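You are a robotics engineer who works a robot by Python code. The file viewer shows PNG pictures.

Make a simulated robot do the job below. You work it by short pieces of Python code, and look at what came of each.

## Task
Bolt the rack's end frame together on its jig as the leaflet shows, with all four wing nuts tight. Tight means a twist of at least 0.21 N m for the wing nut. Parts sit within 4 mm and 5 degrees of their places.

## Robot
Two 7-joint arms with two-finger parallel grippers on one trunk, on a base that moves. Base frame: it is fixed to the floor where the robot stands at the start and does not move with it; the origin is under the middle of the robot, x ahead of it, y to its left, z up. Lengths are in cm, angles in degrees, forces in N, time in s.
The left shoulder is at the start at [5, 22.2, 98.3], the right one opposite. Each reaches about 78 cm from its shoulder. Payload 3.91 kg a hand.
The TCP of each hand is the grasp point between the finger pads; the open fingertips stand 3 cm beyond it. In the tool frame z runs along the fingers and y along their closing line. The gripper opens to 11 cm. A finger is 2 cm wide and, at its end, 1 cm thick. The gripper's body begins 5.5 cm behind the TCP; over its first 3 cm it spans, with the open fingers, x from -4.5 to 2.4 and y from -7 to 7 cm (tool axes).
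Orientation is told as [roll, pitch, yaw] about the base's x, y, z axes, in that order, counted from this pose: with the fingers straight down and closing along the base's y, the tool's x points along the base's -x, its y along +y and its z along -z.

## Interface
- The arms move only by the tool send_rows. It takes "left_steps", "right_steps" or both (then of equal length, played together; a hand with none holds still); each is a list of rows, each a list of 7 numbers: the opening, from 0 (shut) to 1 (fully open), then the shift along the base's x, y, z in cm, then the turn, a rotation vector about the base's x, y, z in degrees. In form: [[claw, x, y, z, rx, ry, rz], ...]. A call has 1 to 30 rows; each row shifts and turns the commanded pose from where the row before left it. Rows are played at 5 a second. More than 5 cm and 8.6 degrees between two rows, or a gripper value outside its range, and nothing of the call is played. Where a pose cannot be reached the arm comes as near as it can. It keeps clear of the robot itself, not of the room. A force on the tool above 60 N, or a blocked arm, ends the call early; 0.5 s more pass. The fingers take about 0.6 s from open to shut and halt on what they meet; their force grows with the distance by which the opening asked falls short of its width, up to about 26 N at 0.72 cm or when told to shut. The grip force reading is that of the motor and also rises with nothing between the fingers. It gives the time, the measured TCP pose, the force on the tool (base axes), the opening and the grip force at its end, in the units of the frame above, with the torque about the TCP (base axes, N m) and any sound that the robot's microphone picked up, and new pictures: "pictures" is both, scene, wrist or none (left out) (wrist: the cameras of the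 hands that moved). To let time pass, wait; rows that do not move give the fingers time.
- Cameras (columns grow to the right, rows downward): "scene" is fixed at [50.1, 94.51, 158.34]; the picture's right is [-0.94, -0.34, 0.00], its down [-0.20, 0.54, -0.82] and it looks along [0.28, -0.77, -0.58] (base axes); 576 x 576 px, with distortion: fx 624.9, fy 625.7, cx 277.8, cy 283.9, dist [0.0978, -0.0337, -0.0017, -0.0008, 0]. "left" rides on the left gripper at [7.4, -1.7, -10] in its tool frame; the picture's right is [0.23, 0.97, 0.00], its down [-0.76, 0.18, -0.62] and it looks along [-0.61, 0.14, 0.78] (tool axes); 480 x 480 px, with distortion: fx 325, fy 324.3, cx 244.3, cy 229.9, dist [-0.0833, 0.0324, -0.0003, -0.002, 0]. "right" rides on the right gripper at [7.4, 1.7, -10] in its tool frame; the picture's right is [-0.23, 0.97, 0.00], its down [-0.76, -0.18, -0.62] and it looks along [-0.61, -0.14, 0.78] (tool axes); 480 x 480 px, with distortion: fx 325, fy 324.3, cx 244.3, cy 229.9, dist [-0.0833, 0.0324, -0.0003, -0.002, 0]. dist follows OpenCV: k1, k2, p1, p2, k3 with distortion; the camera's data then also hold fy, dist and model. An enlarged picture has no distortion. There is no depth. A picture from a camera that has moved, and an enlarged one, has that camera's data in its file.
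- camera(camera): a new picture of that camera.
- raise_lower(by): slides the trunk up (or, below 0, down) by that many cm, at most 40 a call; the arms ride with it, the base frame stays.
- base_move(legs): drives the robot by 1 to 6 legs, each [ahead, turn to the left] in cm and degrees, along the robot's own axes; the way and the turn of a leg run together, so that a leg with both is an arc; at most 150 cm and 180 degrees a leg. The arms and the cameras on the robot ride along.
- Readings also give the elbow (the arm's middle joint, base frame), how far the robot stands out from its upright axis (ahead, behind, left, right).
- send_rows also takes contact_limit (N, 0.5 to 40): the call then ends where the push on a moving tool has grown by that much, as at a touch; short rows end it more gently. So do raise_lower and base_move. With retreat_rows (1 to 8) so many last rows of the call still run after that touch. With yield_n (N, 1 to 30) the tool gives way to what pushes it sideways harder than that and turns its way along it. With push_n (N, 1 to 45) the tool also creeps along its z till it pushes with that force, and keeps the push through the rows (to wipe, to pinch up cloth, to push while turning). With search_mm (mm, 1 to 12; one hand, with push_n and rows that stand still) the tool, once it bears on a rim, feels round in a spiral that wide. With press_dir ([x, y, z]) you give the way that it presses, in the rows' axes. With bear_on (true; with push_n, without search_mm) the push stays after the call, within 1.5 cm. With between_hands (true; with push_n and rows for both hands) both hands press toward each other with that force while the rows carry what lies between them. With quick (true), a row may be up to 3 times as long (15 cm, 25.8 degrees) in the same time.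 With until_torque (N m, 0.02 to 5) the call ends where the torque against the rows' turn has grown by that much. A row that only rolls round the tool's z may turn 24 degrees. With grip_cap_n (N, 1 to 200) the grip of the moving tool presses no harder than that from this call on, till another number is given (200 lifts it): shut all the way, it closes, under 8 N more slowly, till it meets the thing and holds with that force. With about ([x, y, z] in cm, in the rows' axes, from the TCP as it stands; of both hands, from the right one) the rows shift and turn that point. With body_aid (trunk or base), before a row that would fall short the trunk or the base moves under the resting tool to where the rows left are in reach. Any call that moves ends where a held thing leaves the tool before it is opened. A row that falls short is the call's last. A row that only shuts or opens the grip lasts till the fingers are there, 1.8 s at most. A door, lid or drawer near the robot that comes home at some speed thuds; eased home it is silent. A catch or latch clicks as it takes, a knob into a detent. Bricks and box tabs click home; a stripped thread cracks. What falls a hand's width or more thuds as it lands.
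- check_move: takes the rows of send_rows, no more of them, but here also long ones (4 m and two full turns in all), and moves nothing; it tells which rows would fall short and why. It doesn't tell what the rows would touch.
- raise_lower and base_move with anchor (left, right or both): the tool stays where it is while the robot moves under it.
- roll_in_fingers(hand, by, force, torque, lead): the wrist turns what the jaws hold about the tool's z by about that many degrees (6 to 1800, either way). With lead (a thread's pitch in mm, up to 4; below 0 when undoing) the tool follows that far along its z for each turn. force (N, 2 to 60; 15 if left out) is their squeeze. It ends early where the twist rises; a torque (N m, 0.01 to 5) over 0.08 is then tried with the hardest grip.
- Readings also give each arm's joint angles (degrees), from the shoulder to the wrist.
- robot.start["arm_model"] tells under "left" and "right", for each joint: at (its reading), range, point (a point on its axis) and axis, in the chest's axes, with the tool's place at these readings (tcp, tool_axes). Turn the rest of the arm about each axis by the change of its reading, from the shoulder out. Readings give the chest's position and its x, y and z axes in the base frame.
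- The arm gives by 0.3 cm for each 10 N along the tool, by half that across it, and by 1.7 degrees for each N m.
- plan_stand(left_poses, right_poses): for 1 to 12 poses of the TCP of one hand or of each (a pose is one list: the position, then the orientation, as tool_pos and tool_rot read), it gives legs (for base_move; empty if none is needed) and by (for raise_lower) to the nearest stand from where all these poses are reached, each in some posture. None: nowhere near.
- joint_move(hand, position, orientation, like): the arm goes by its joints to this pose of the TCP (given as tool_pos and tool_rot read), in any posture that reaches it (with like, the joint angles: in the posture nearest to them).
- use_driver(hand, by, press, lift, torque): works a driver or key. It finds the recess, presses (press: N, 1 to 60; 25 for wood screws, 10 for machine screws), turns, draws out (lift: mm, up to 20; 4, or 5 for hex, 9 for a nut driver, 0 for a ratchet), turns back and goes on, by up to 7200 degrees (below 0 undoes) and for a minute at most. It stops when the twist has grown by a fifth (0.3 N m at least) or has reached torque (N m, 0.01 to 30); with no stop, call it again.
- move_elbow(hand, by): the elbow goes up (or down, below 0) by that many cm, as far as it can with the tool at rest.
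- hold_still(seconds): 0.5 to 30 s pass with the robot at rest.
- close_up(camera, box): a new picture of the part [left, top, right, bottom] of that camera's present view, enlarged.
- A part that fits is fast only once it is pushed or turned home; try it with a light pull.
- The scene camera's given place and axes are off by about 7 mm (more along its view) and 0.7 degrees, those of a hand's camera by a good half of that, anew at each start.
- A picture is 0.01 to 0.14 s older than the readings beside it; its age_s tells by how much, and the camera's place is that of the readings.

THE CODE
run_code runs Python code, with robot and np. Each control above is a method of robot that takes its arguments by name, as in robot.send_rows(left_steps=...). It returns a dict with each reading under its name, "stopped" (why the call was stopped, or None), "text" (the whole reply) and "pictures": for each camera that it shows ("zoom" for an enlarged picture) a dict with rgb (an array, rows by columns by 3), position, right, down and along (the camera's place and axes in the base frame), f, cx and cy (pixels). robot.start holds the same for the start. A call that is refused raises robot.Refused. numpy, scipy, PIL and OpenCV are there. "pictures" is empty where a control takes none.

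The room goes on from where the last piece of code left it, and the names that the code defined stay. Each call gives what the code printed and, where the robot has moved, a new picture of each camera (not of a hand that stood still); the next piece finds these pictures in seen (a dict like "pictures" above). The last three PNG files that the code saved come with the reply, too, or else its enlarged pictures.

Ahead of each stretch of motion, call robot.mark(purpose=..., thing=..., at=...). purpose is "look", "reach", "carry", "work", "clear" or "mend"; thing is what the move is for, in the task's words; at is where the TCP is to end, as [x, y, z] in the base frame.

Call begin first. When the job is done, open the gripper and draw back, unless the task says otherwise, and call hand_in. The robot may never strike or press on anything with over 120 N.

Request:
begin()

```text
The code runs in /workdir/runs/start0.
t: 0.0
left_tool_pos: [45.57, 10.27, 110.95]
left_tool_rot: [0.0, 0.0, 0.0]
left_wrist_force: [0.0, 0.2, -0.1]
left_moment: [0.01, 0.02, 0.02]
left_grip_width: 11.01
left_grip_force: 0.1
left_joint angles: [129.7, 16.3, -93.1, 59.9, -59.3, 115.2, -130.4]
left_elbow: [27.4, 28.55, 116.66]
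right_tool_pos: [36.04, -29.47, 111.08]
right_tool_rot: [0.0, 0.1, -0.1]
right_wrist_force: [0.3, -0.6, -0.1]
right_moment: [-0.03, 0.01, 0.0]
right_grip_width: 10.99
right_grip_force: 0.1
right_joint angles: [-13.6, 137.0, 42.4, 87.6, -42.8, 107.6, -150.8]
right_elbow: [11.89, -41.63, 119.83]
trunk travel left (down, up): [-22.5, 25.7]
robot x, y, heading: [-0.06, 0.16, -0.1]
stands out: [50.2, 29.3, 35.1, 48.9]
chest position: [0.03, 0.0, 98.26]
chest axes: [[1.0, 0.0, 0.0], [0.0, 1.0, 0.0], [0.0, 0.0, 1.0]]
at 0 s; pictures: scene, right, left
```

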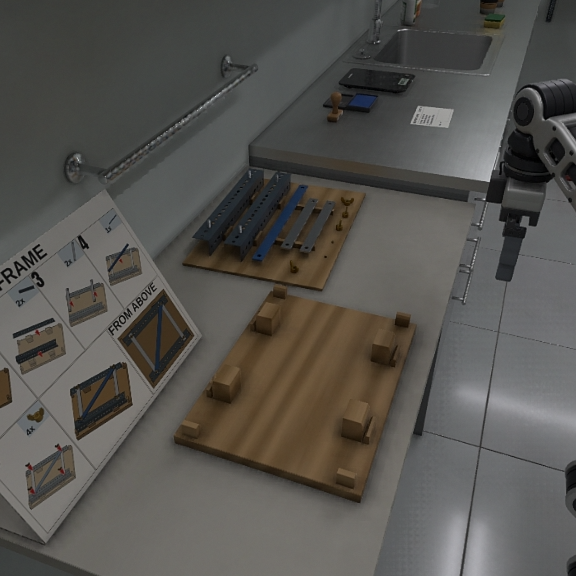

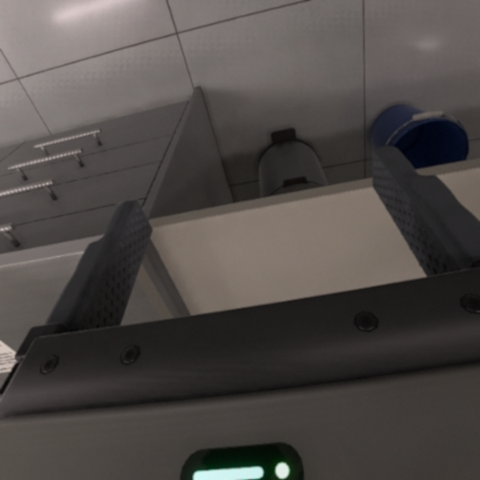

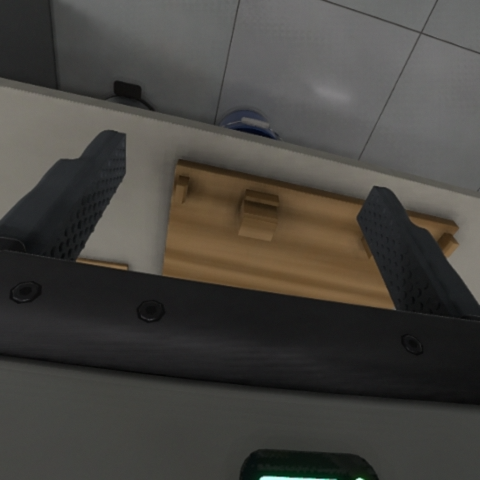

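```python
from PIL import Image
import cv2, json
print(robot.start.keys())
print(robot.start['arm_model'])
def zoom(cam, box, name):
    r = robot.close_up(camera=cam, box=box)
    p = r['pictures']['zoom']
    Image.fromarray(p['rgb']).save(name)
    return p
z1=zoom('scene',[0,180,210,390],'z1.png')
z2=zoom('scene',[0,340,210,550],'z2.png')
z3=zoom('scene',[175,130,375,330],'z3.png')
print({k:(v if k!='rgb' else v.shape) for k,v in z1.items()})
print({k:(v if k!='rgb' else v.shape) for k,v in robot.start['pictures']['scene'].items()})
```

```text
dict_keys(['stopped', 'text', 't', 'left_tool_pos', 'left_tool_rot', 'left_wrist_force', 'left_moment', 'left_grip_width', 'left_grip_force', 'left_joint angles', 'left_elbow', 'right_tool_pos', 'right_tool_rot', 'right_wrist_force', 'right_moment', 'right_grip_width', 'right_grip_force', 'right_joint angles', 'right_elbow', 'trunk travel left (down, up)', 'robot x, y, heading', 'stands out', 'chest position', 'chest axes', 'pictures', 'arm_model'])
{'left': {'at': [129.66, 16.25, -93.11, 59.91, -59.33, 115.16, -130.39], 'range': [[-66.0, 170.0], [-23.0, 147.0], [-147.0, 147.0], [2.0, 144.0], [-164.0, 164.0], [-115.0, 115.0], [-172.0, 172.0]], 'point': [[5.0, 15.78, 0.0], [5.0, 22.22, 0.0], [11.6, 24.72, 5.47], [27.49, 28.64, 18.51], [33.93, 23.73, 23.35], [45.42, 10.24, 31.69], [45.42, 10.24, 26.19]], 'axis': [[0.0, -1.0, 0.0], [-0.6383, 0.0, 0.7698], [-0.739, -0.2799, -0.6128], [0.6257, 0.052, -0.7783], [-0.5866, 0.6891, -0.4255], [0.7614, 0.6483, 0.0001], [-0.0003, 0.0002, 1.0]], 'slides': [False, False, False, False, False, False, False], 'tcp': [45.42, 10.23, 12.69], 'tool_axes': [[-1.0, -0.0004, -0.0003], [-0.0004, 1.0, -0.0002], [0.0003, -0.0002, -1.0]]}, 'right': {'at': [-13.57, 137.05, 42.4, 87.61, -42.82, 107.6, -150.76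], 'range': [[-66.0, 170.0], [-23.0, 147.0], [-147.0, 147.0], [2.0, 144.0], [-164.0, 164.0], [-115.0, 115.0], [-172.0, 172.0]], 'point': [[5.0, -15.78, 0.0], [5.0, -22.22, 0.0], [6.53, -28.31, 6.35], [11.76, -41.52, 21.72], [19.71, -38.64, 25.91], [36.0, -29.54, 31.84], [36.01, -29.54, 26.34]], 'axis': [[0.0, -1.0, 0.0], [-0.9721, 0.0, 0.2347], [0.1718, -0.6814, 0.7115], [-0.5373, 0.5405, 0.6474], [0.8322, 0.4646, 0.3028], [-0.4874, 0.8732, -0.0005], [0.0005, -0.0003, -1.0]], 'slides': [False, False, False, False, False, False, False], 'tcp': [36.01, -29.54, 12.84], 'tool_axes': [[-1.0, 0.0013, -0.0005], [0.0013, 1.0, -0.0003], [0.0005, -0.0003, -1.0]]}}
{'position': array([ 50.1 ,  94.51, 158.34]), 'right': array([-0.9389, -0.3441,  0.    ]), 'down': array([-0.1992,  0.5435, -0.8154]), 'along': array([ 0.2806, -0.7656, -0.5789]), 'f': 1723.0, 'cx': 756.9, 'cy': 284.5, 'age_s': 0.045, 'rgb': (576, 576, 3)}
{'position': array([ 50.1 ,  94.51, 158.34]), 'right': array([-0.9389, -0.3441,  0.    ]), 'down': array([-0.1992,  0.5435, -0.8154]), 'along': array([ 0.2806, -0.7656, -0.5789]), 'f': 624.9, 'cx': 277.8, 'cy': 283.9, 'fy': 625.7, 'dist': array([ 0.0978, -0.0337, -0.0017, -0.0008,  0.    ]), 'model': 'radial', 'age_s': 0.045, 'rgb': (576, 576, 3)}
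at 0 s; pictures: z1.png, z2.png, z3.png
```

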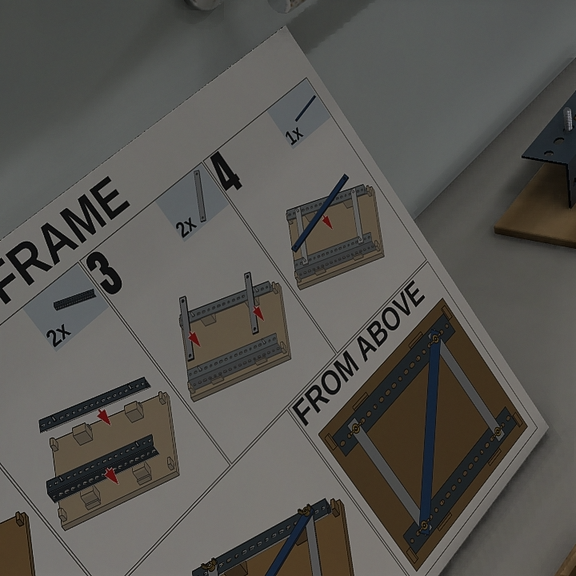

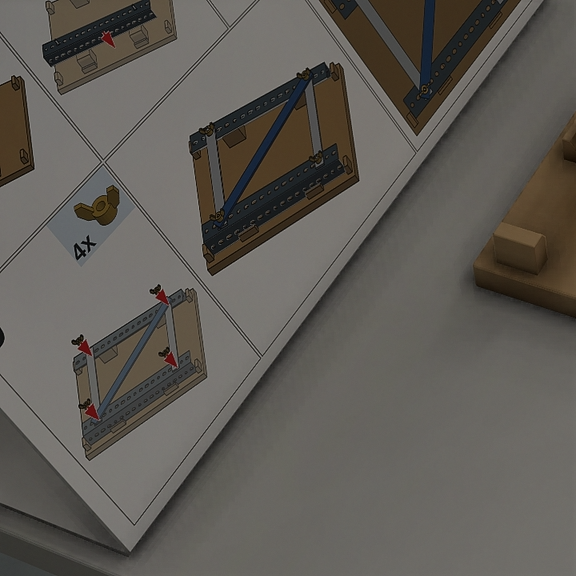

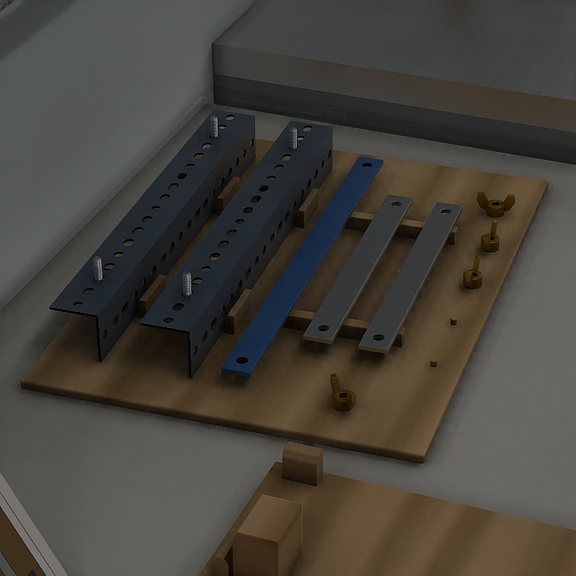

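```python
def zoom(cam, box, name=None, gain=1.0, up=1.5):
    r = robot.close_up(camera=cam, box=box)
    p = r['pictures']['zoom']
    if name:
        im=np.clip(p['rgb'].astype(float)*gain,0,255).astype(np.uint8)
        if up!=1: im=cv2.resize(im,None,fx=up,fy=up,interpolation=cv2.INTER_CUBIC)
        Image.fromarray(im).save(name)
    return p
z1=zoom('scene',[105,285,205,385],'z1.png',2)
z2=zoom('scene',[0,290,96,386],'z2.png',2)
z3=zoom('scene',[55,350,151,446],'z3.png',2)
```

```text
at 0 s; pictures: z1.png, z2.png, z3.png
```

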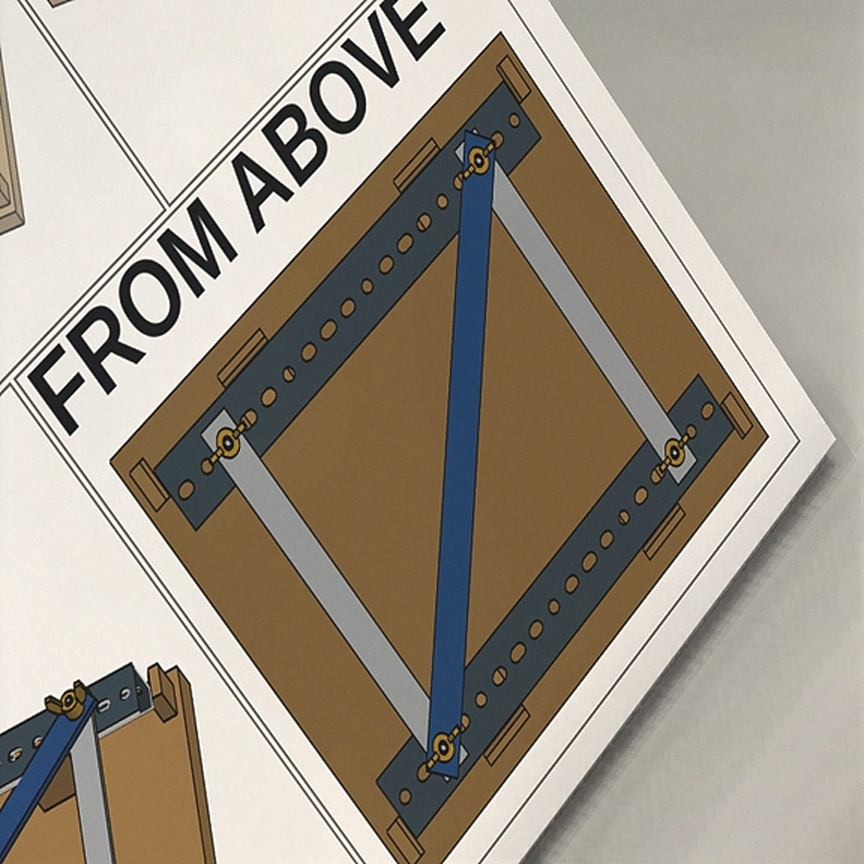

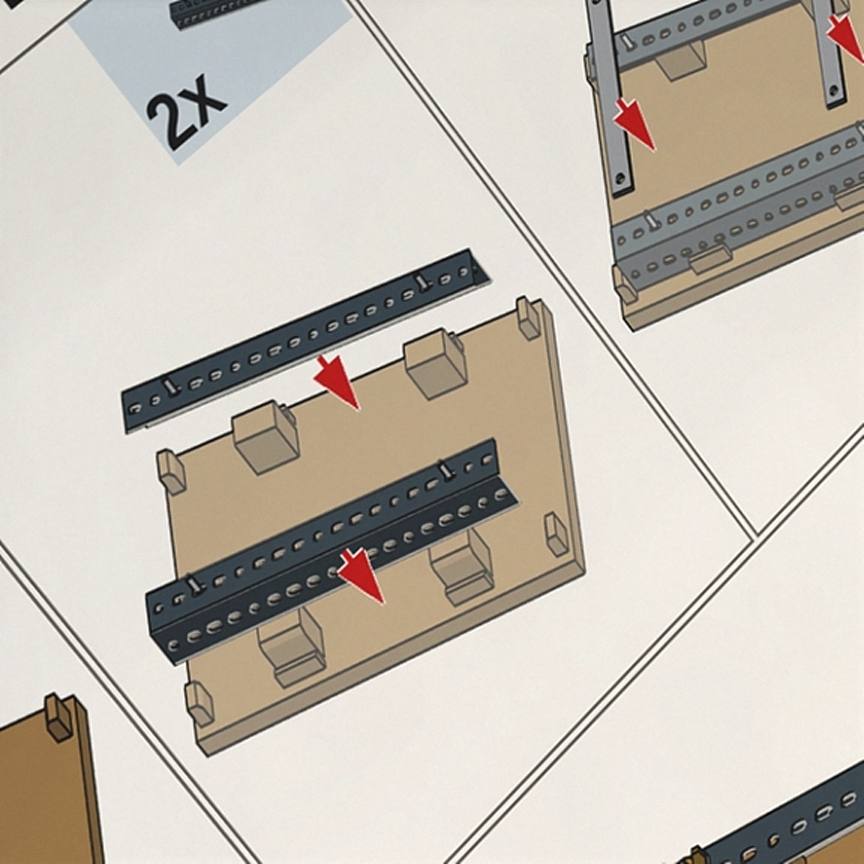

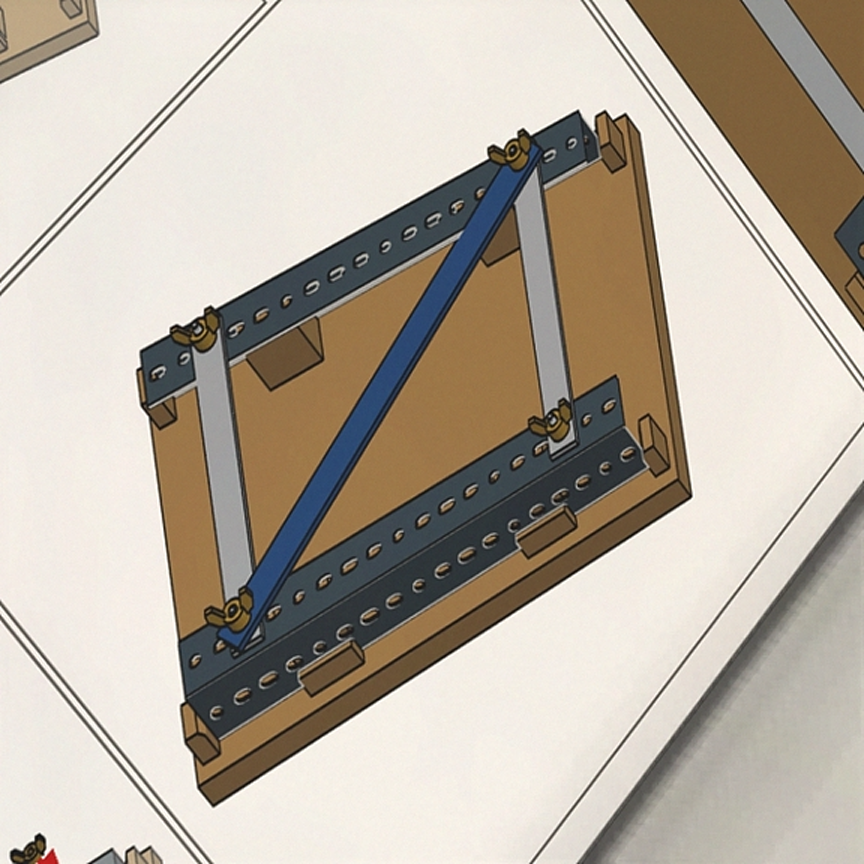

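```python
zJ=zoom('scene',[165,265,425,525],'z1.png',2,1.7)
zT=zoom('scene',[175,140,375,340],'z2.png',2.2,1.7)
z3=zoom('scene',[0,370,96,466],'z3.png',2)
```

```text
at 0 s; pictures: z1.png, z2.png, z3.png
```

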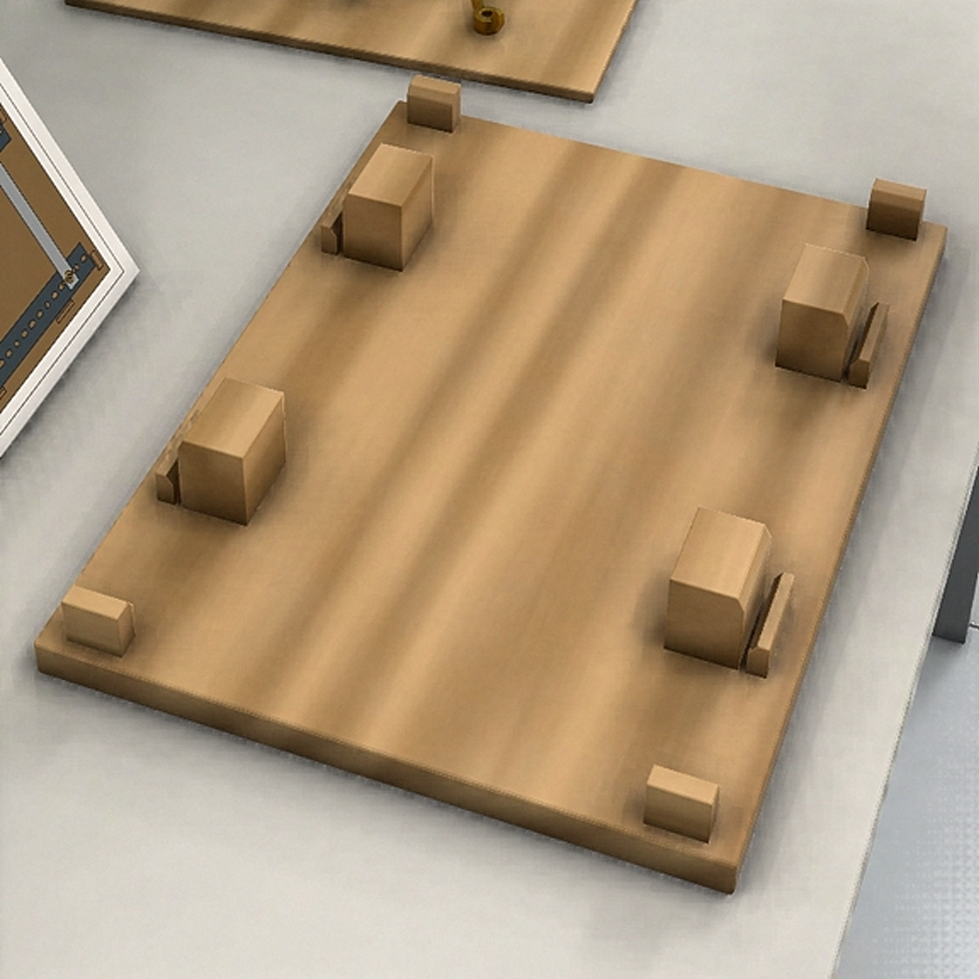

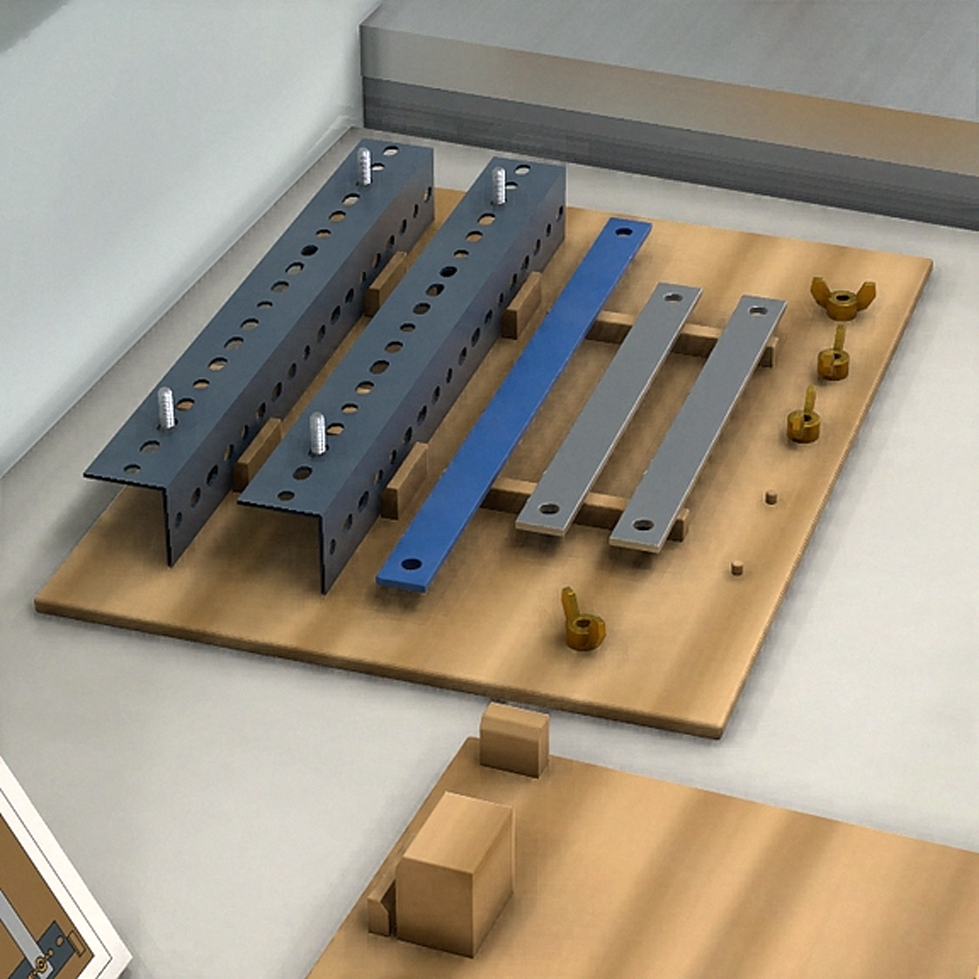

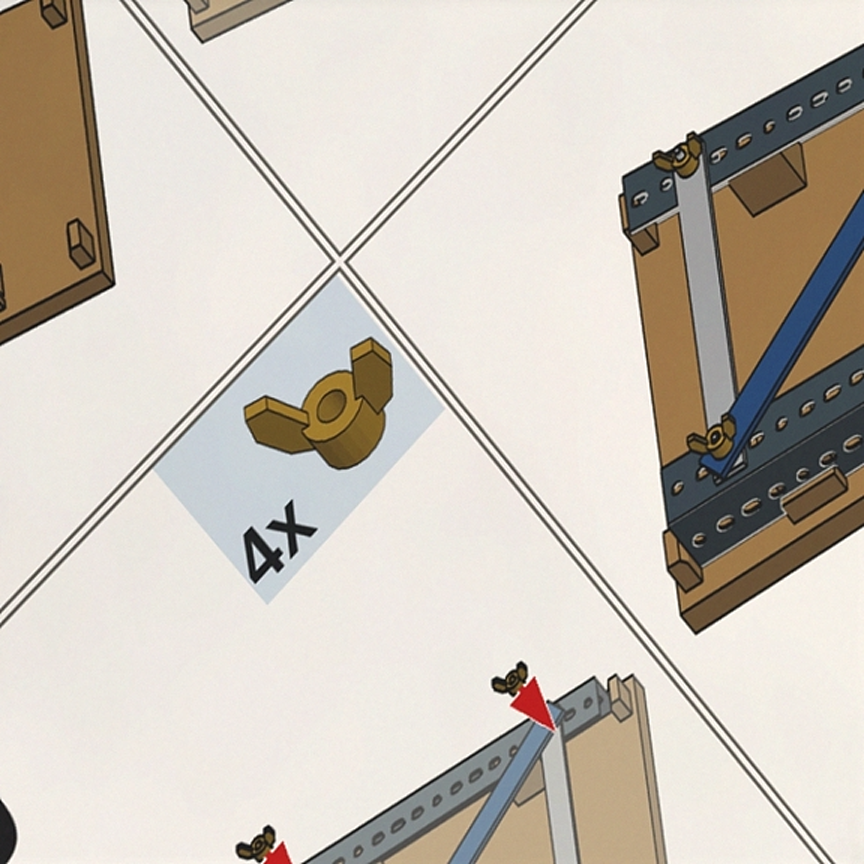

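```python
zL=zoom('left',[150,130,310,290],'z1.png',1.8,1.5)
zL2=zoom('left',[320,150,480,310],'z2.png',1.8,1.5)
zL3=zoom('left',[40,190,200,350],'z3.png',1.8,1.5)
def ray(p,u,v,up=1.0):
    u=(u+0.5)/up-0.5; v=(v+0.5)/up-0.5
    if 'dist' in p:
        K=np.array([[p['f'],0,p['cx']],[0,p['fy'],p['cy']],[0,0,1]])
        x,y=cv2.undistortPoints(np.array([[[u,v]]],float),K,np.array(p['dist'],float))[0,0]
    else:
        x=(u-p['cx'])/p['f']; y=(v-p['cy'])/p['f']
    d=np.array(p['along'])+x*np.array(p['right'])+y*np.array(p['down'])
    return np.array(p['position'],float), d/np.linalg.norm(d)
def onz(p,u,v,z,up=1.0):
    o,d=ray(p,u,v,up); return o+d*(z-o[2])/d[2]
def tri(*rs):
    A=np.zeros((3,3));b=np.zeros(3)
    for o,d in rs:
        M=np.eye(3)-np.outer(d,d);A+=M;b+=M@o
    X=np.linalg.solve(A,b)
    return X,[float(np.linalg.norm(np.cross(X-o,d))) for o,d in rs]
def proj(p,X,up=1.0):
    X=np.atleast_2d(X)-np.array(p['position'])
    c=np.stack([X@p['right'],X@p['down'],X@p['along']],1)
    if 'dist' in p:
        K=np.array([[p['f'],0,p['cx']],[0,p['fy'],p['cy']],[0,0,1]])
        uv=cv2.projectPoints(c,np.zeros(3),np.zeros(3),K,np.array(p['dist'],float))[0][:,0]
    else:
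        uv=np.stack([p['cx']+p['f']*c[:,0]/c[:,2],p['cy']+p['f']*c[:,1]/c[:,2]],1)
    return (uv+0.5)*up-0.5
np.set_printoptions(precision=2,suppress=True)
print({k:(v if k!='rgb' else v.shape) for k,v in zL.items()})
```

```text
{'position': array([ 38.19,   8.46, 121.03]), 'right': array([-0.23,  0.97,  0.  ]), 'down': array([0.76, 0.18, 0.62]), 'along': array([ 0.61,  0.14, -0.78]), 'f': 962.1, 'cx': 282.5, 'cy': 300.0, 'age_s': 0.044, 'rgb': (480, 480, 3)}
at 0 s; pictures: z1.png, z2.png, z3.png
```

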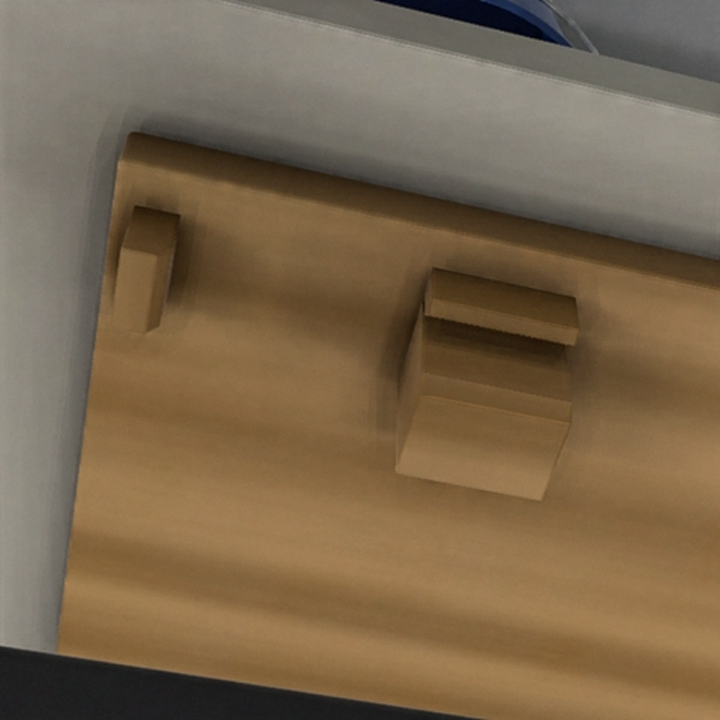

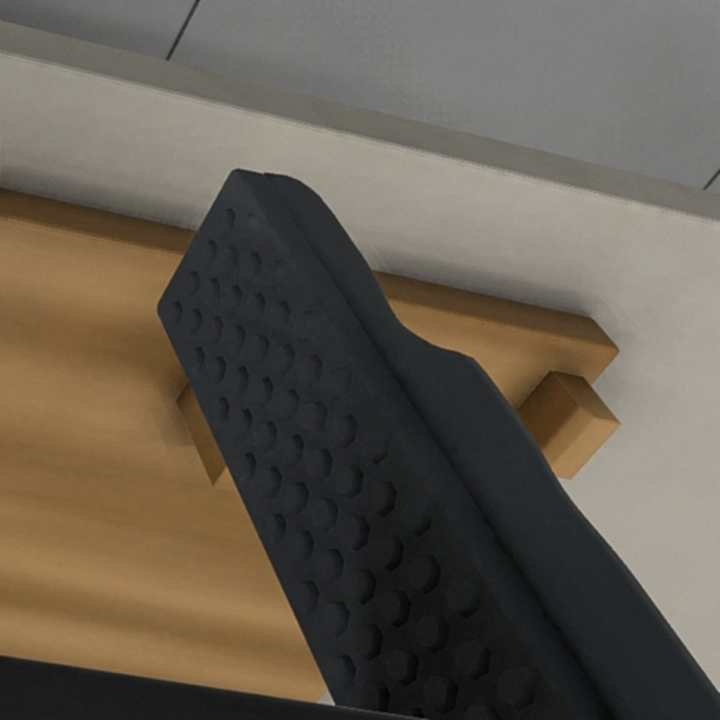

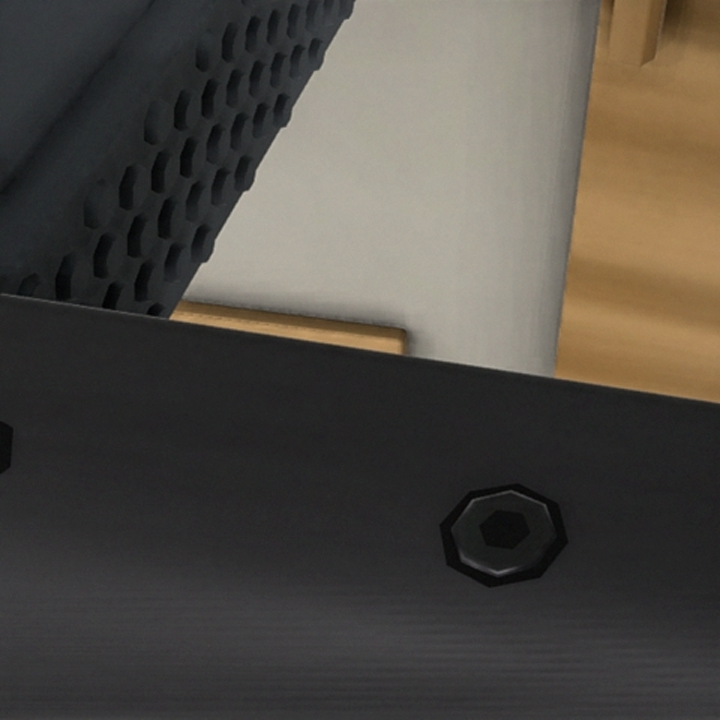

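```python
pairs={'jig near/lowy top':((947,227),zL,(120,160)),
'jig near/highy top':((736,866),zL2,(619,350)),
'jig near/highy bot':((733,894),zL2,(592,317)),
'block top inner highy':((781,298),zL,(542,500)),
'block top inner lowy':((804,244),zL,(396,472)),
'tray corner top':((593,94),zL3,(405,341))}
for k,(a,p,b) in pairs.items():
    print(k,tri(ray(zJ,*a,1.7),ray(p,*b,1.5)))
```

```text
jig near/lowy top (array([56.69,  4.82, 88.  ]), [0.19720342363409282, 0.19720342363409152])
jig near/highy top (array([57.3 , 42.62, 87.89]), [0.3016596038966116, 0.30165960389661467])
jig near/highy bot (array([57.27, 42.59, 86.27]), [0.32141885064511844, 0.3214188506451349])
block top inner highy (array([62.07, 17.17, 91.92]), [0.2790687489176913, 0.27906874891769456])
block top inner lowy (array([62.  , 13.19, 91.88]), [0.23759481243019562, 0.2375948124301927])
tray corner top (array([75.71, -0.69, 87.11]), [0.2894854167247407, 0.28948541672472883])
at 0 s; pictures: none, as the robot has not moved
```

```python
for k,(u,v,z) in {'jig NL':(947,227,88),'jig NH':(736,866,88),'jig FH':(34,643,88),'jig FL':(399,101,88),
 'blk NH a':(669,579,91.9),'blk NH b':(697,507,91.9),'blk NH c':(738,597,91.9),'blk NH d':(765,524,91.9),
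 'blk NH bot a':(664,648,88),'blk NH bot c':(740,668,88),'fence NH bot in':(747,671,88),'fence NH bot out':(766,677,88),
 'blk NL a':(781,298,91.9),'blk NL b':(804,244,91.9),'blk NL bot a':(776,366,88),'blk NL bot c':(841,381,88),'fence NL in':(848,383,88),'fence NL out':(866,388,88),
 'blk FH a':(244,457,91.9),'blk FH b':(285,390,91.9),'blk FH bot a':(246,524,88),'blk FH bot c':(180,505,88),'fence FH in':(174,504,88),'fence FH out':(158,499,88),
 'blk FL a':(401,206,91.9),'blk FL b':(434,154,91.9),'blk FL bot a':(402,270,88),'blk FL bot c':(343,256,88),'fence FL in':(337,254,88),'fence FL out':(322,250,88),
 'stop NH bot':(644,822,88),'stop NH bot2':(710,841,88),'stop FH bot':(67,640,88),'stop FH bot2':(123,656,88),'stop FH bot3':(135,637,88),
 'stop NL bot':(866,229,88),'stop NL bot2':(917,239,88),'stop FL bot':(408,122,88),'stop FL bot2':(452,132,88)}.items():
    print(k,onz(zJ,u,v,z,1.7))
print()
for k,(u,v,z) in {'tray NH':(724,728,87.1),'tray FH':(34,601,87.1),'tray NL':(933,258,87.1),
 'postA web bot':(171,567,87.2),'postB web bot':(325,595,87.2),
 'postA corner':(164,487,91.2),'postA edge':(83,474,91.2),'postA far corner':(433,148,91.2),'postA far edge':(361,139,91.2),
 'postB corner':(320,515,91.2),'postB edge':(237,501,91.2),'postB far corner':(565,166,91.2),'postB far edge':(493,157,91.2),
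 'studA1':(167,427,91.2),'studA2':(365,183,91.2),'studB1':(319,453,91.2),'studB2':(500,203,91.2),
 'blue h1':(411,564,88.8),'blue h2':(625,232,88.8),'g1 h1':(548,509,88.8),'g1 h2':(673,297,88.8),'g2 h1':(643,524,88.8),'g2 h2':(758,310,88.8),
 'nut1':(584,625,88.2),'nut2':(803,420,88.2),'nut3':(833,358,88.2),'nut4':(842,298,88.2),'pin1':(737,570,87.3),'pin2':(771,499,87.3)}.items():
    print(k,onz(zT,u,v,z,1.7))
```

```text
jig NL [56.86  4.63 88.  ]
jig NH [57.58 42.56 88.  ]
jig FH [85.34 42.03 88.  ]
jig FL [84.67  4.07 88.  ]
blk NH a [62.58 34.02 91.9 ]
blk NH b [62.54 30.08 91.9 ]
blk NH c [59.95 34.   91.9 ]
blk NH d [59.87 30.05 91.9 ]
blk NH bot a [62.56 33.94 88.  ]
blk NH bot c [59.59 33.89 88.  ]
fence NH bot in [59.3  33.94 88.  ]
fence NH bot out [58.56 33.98 88.  ]
blk NL a [62.32 16.89 91.9 ]
blk NL b [62.19 12.98 91.9 ]
blk NL bot a [62.2  16.86 88.  ]
blk NL bot c [59.32 16.83 88.  ]
fence NL in [59.01 16.85 88.  ]
fence NL out [58.21 16.9  88.  ]
blk FH a [80.06 33.6  91.9 ]
blk FH b [80.04 29.49 91.9 ]
blk FH bot a [80.2  33.51 88.  ]
blk FH bot c [83.17 33.47 88.  ]
fence FH in [83.42 33.5  88.  ]
fence FH out [84.16 33.47 88.  ]
blk FL a [79.83 16.58 91.9 ]
blk FL b [79.75 12.43 91.9 ]
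blk FL bot a [79.87 16.41 88.  ]
blk FL bot c [82.79 16.41 88.  ]
fence FL in [83.11 16.37 88.  ]
fence FL out [83.87 16.34 88.  ]
stop NH bot [61.1  41.89 88.  ]
stop NH bot2 [58.69 41.87 88.  ]
stop FH bot [84.22 41.46 88.  ]
stop FH bot2 [81.85 41.43 88.  ]
stop FH bot3 [81.83 40.42 88.  ]
stop NL bot [60.41  6.09 88.  ]
stop NL bot2 [58.02  6.01 88.  ]
stop FL bot [83.62  5.58 88.  ]
stop FL bot2 [81.27  5.61 88.  ]

tray NH [75.83 -1.12 87.1 ]
tray FH [105.71   0.12  87.1 ]
tray NL [ 77.63 -43.53  87.1 ]
postA web bot [101.36  -4.12  87.2 ]
postB web bot [94.34 -4.38 87.2 ]
postA corner [101.39  -4.09  91.2 ]
postA edge [105.05  -3.87  91.2 ]
postA far corner [102.71 -38.7   91.2 ]
postA far edge [106.54 -38.43  91.2 ]
postB corner [94.38 -4.29 91.2 ]
postB edge [98.06 -4.12 91.2 ]
postB far corner [ 95.74 -39.03  91.2 ]
postB far edge [ 99.49 -38.76  91.2 ]
studA1 [103.4   -8.65  91.2 ]
studA2 [104.43 -33.79  91.2 ]
studB1 [96.37 -8.89 91.2 ]
studB2 [ 97.37 -34.    91.2 ]
blue h1 [90.88 -5.56 88.8 ]
blue h2 [ 92.08 -37.7   88.8 ]
g1 h1 [ 86.96 -11.65  88.8 ]
g1 h2 [ 87.75 -31.95  88.8 ]
g2 h1 [ 82.75 -11.9   88.8 ]
g2 h2 [ 83.54 -32.09  88.8 ]
nut1 [82.89 -4.58 88.2 ]
nut2 [ 78.96 -23.76  88.2 ]
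nut3 [ 79.2  -29.82  88.2 ]
nut4 [ 80.35 -35.76  88.2 ]
pin1 [ 78.56 -12.06  87.3 ]
pin2 [ 78.8  -18.11  87.3 ]
at 0 s; pictures: none, as the robot has not moved
```

```python
S=robot.start['pictures']
zR=zoom('right',[180,60,480,360],'z1.png',1.8,1.8)
zR2=zoom('right',[0,50,260,310],'z2.png',1.8,1.8)
zS=zoom('scene',[376,60,576,576],'z3.png',1.6,1.6)
print(zS['rgb'].shape)
for k,(u,v) in {'edge1':(378,570),'edge2':(473,205)}.items(): print(k,onz(S['scene'],u,v,86.3))
print('counter',onz(S['scene'],490,178,91), onz(S['scene'],250,145,91))
print('bin pedal',onz(S['right'],283,135,2),onz(S['left'],127,88,2),tri(ray(S['right'],283,135),ray(S['left'],127,88)))
print('bucket',onz(S['right'],400,105,0),onz(S['left'],240,111,0))
print('cab corner',onz(S['right'],198,87,0))
print(robot.plan_stand(right_poses=[[104,-21,90,0,0,90]])['text'])
print(robot.plan_stand(right_poses=[[97,-21,90,0,0,90]])['text'])
```

```text
(576, 576, 3)
edge1 [53.39 50.64 86.3 ]
edge2 [ 52.37 -47.33  86.3 ]
counter [ 49.95 -53.23  91.  ] [111.88 -52.38  91.  ]
bin pedal [ 79.13 -24.59   2.  ] [ 77.54 -24.71   2.  ] (array([ 77.63, -24.46,   3.83]), [0.6926240724248768, 0.6926240724248721])
bucket [77.73 20.27  0.  ] [77.4  16.13  0.  ]
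cab corner [ 55.22 -51.14   0.  ]
legs: [[0.0, -11.3], [38.24, 0.0], [0.0, 71.3]]
by: 0.0
legs: [[37.5, 0.0], [0.0, 30.0]]
by: 0.0
at 0 s; pictures: scene, z1.png, z2.png, z3.png
```

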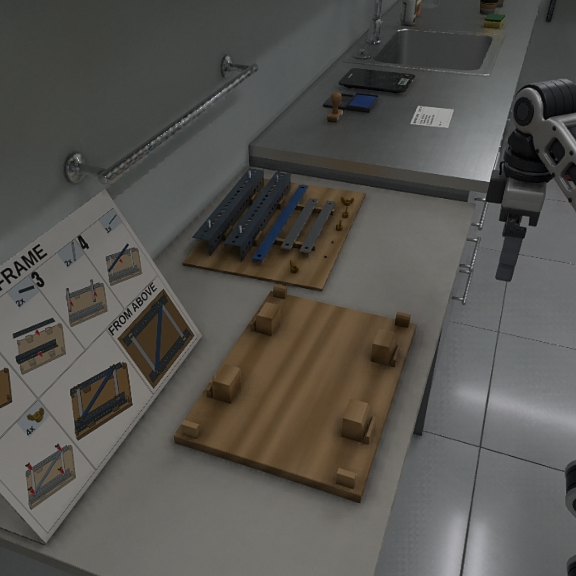

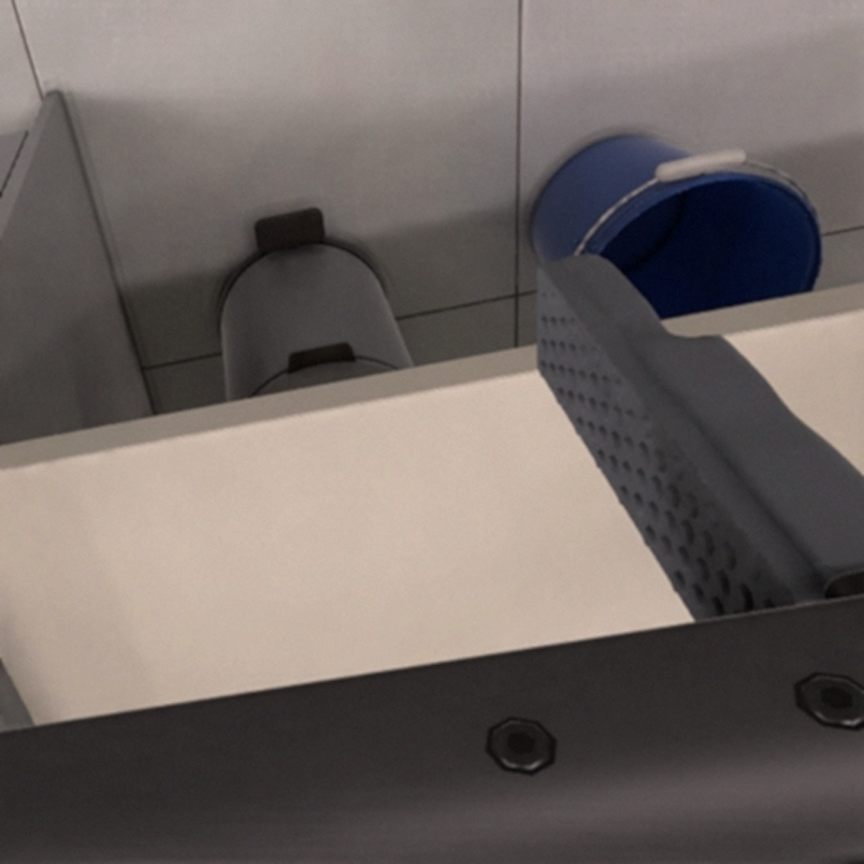

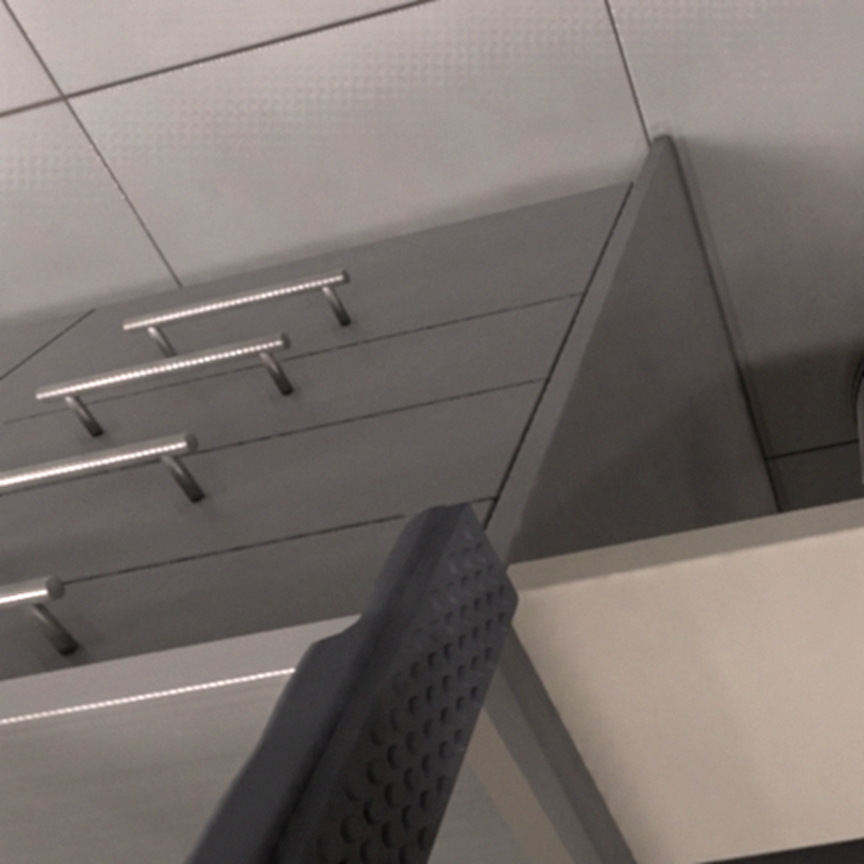

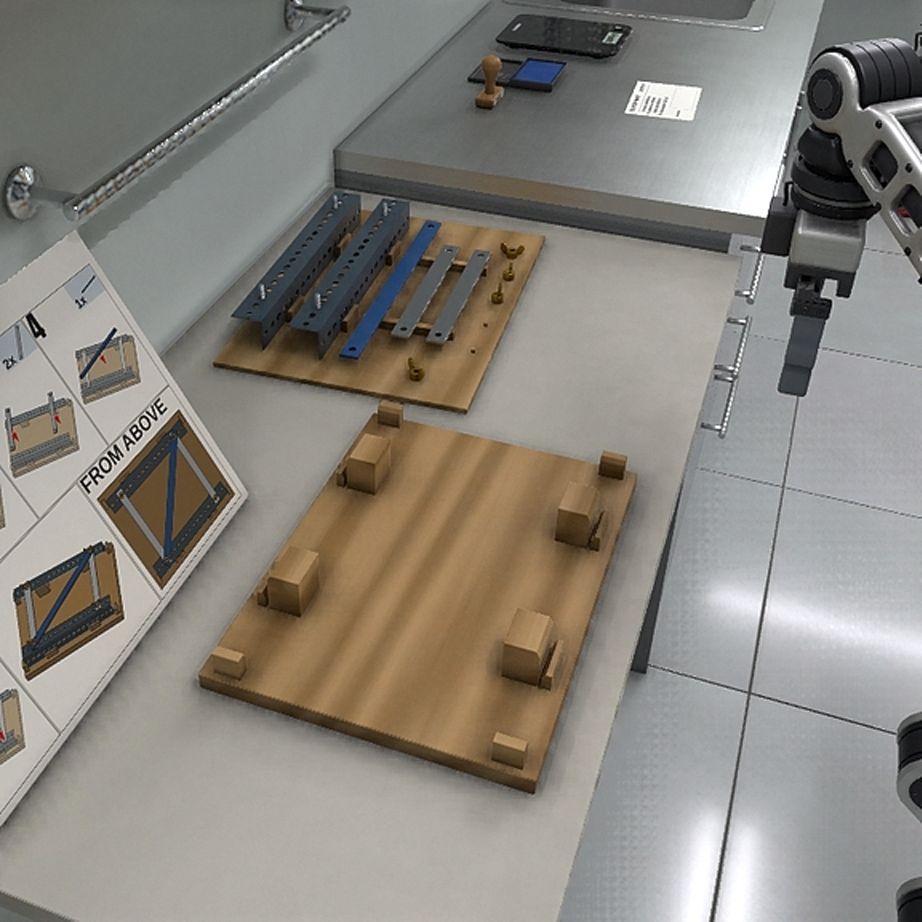

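```python
def onx(p,u,v,x,up=1.0):
    o,d=ray(p,u,v,up); return o+d*(x-o[0])/d[0]
s=S['scene']
print('table back', onz(s,248,166,86.3), onz(s,170,255,86.3), onz(zT,352,127,86.3,1.7), onz(zT,0,480,86.3,1.7))
for xw in (111,113):
    print(xw,'mounts',onx(s,73,167,xw),onx(s,226,67,xw),'rail',onx(s,105,178,xw-6),onx(s,255,67,xw-6))
print('leaflet bottom',onz(s,201,338,86.3),onz(s,46,543,86.3))
zW=zoom('scene',[40,30,290,280],'z1.png',1.8,1.6)
zG=zoom('scene',[446,60,576,290],'z2.png',1.8,1.6)
from scipy.spatial.transform import Rotation as Rot
from scipy.optimize import least_squares
AM=robot.start['arm_model']
def fk(hand,q,all=False):
    m=AM[hand]; R=np.eye(3); t=np.zeros(3); pts=[]
    for i in range(7):
        a=np.array(m['axis'][i]);a=a/np.linalg.norm(a);p=np.array(m['point'][i])
        pts.append(R@p+t)
        Ri=Rot.from_rotvec(a*np.radians(q[i]-m['at'][i])).as_matrix()
        t=R@(p-Ri@p)+t; R=R@Ri
    P=R@np.array(m['tcp'])+t; T=R@np.array(m['tool_axes']).T
    return (P,T,np.array(pts)) if all else (P,T)
for e in (2,10,20,30,45,60,90,144):
    q=list(AM['right']['at']);q[3]=e
    P,T,pts=fk('right',q,True);print(e,np.linalg.norm(pts[5]-pts[1]))
```

```text
table back [111.41 -49.45  86.3 ] [110.13  -2.82  86.3 ] [111.72 -49.39  86.3 ] [112.35  -9.29  86.3 ]
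111 mounts [111.    20.48 116.26] [111.   -37.65 115.4 ] rail [105.    21.17 115.77] [105.   -40.29 115.31]
113 mounts [113.    18.05 114.87] [113.   -41.99 113.99] rail [107.    18.5  114.22] [107.   -45.2  113.74]
leaflet bottom [92.1  19.45 86.3 ] [92.88 61.11 86.3 ]
2 58.62727067075794
10 58.69181879658222
20 58.37060385712184
30 57.60527549485833
45 55.63823719309354
60 52.71953159868452
90 44.24257247310188
144 21.916248798358566
at 0 s; pictures: z1.png, z2.png
```

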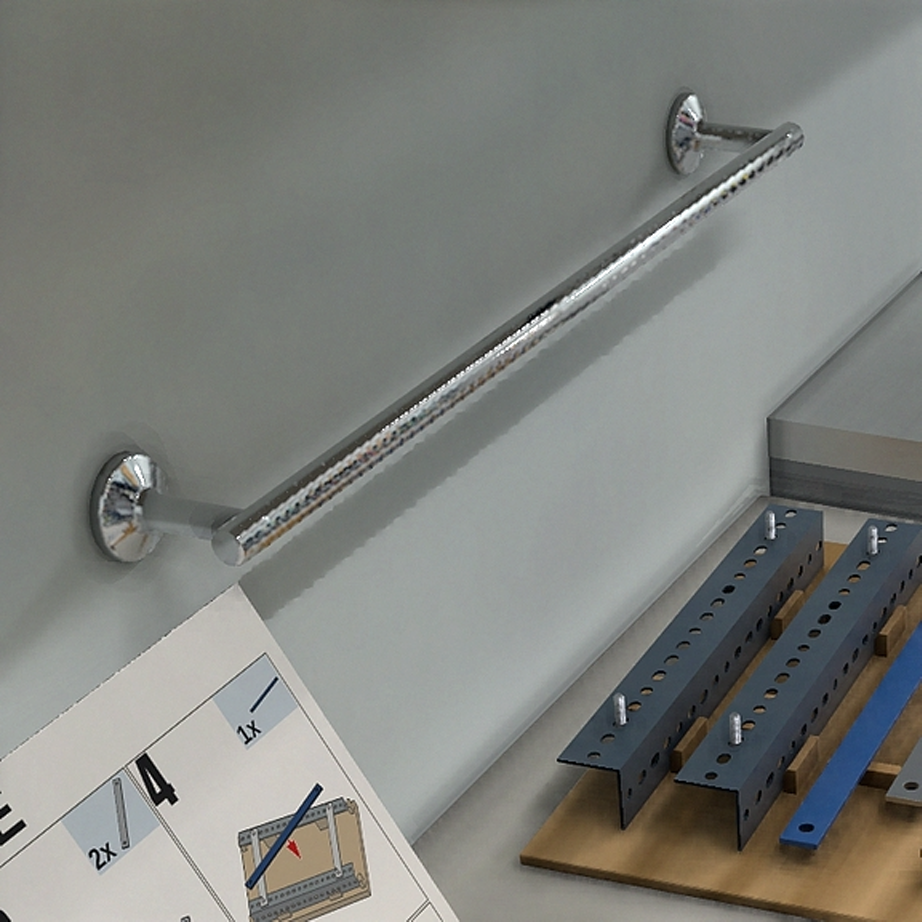

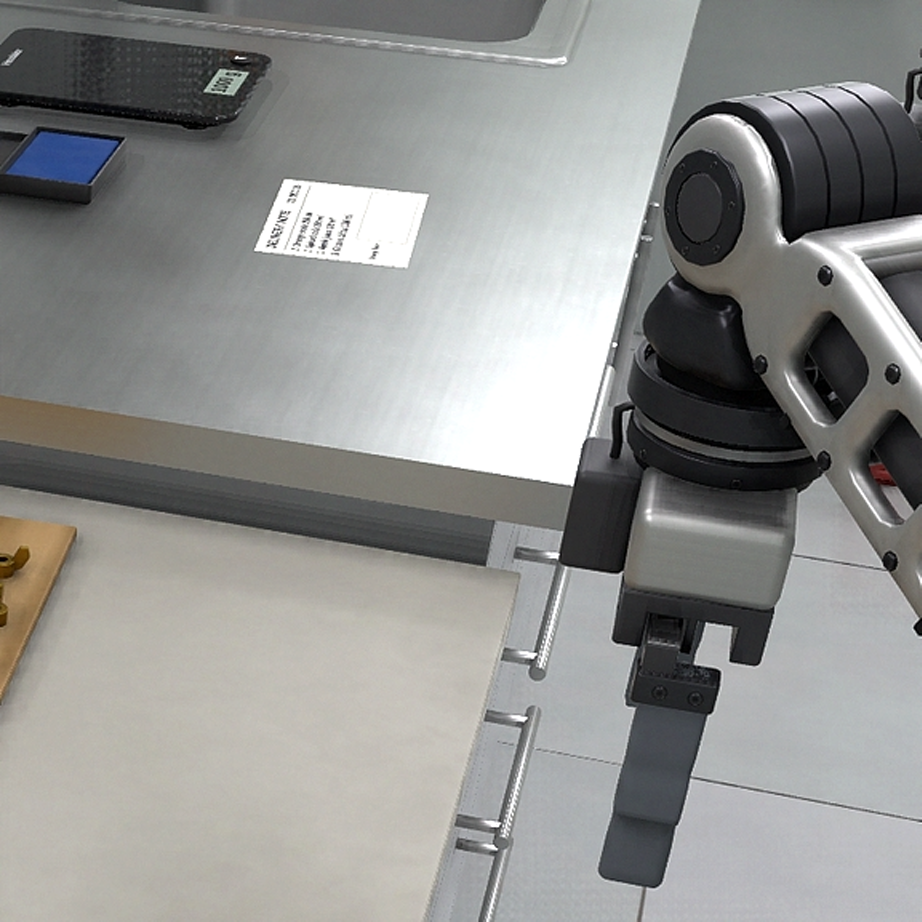

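```python
zB=zoom('scene',[456,440,576,576],'z1.png',2,1.3)
zP=zoom('scene',[190,200,270,280],'z2.png',2.4,1.7)
zN=zoom('scene',[285,185,375,275],'z3.png',2.4,1.7)
```

```text
at 0 s; pictures: z1.png, z2.png, z3.png
```

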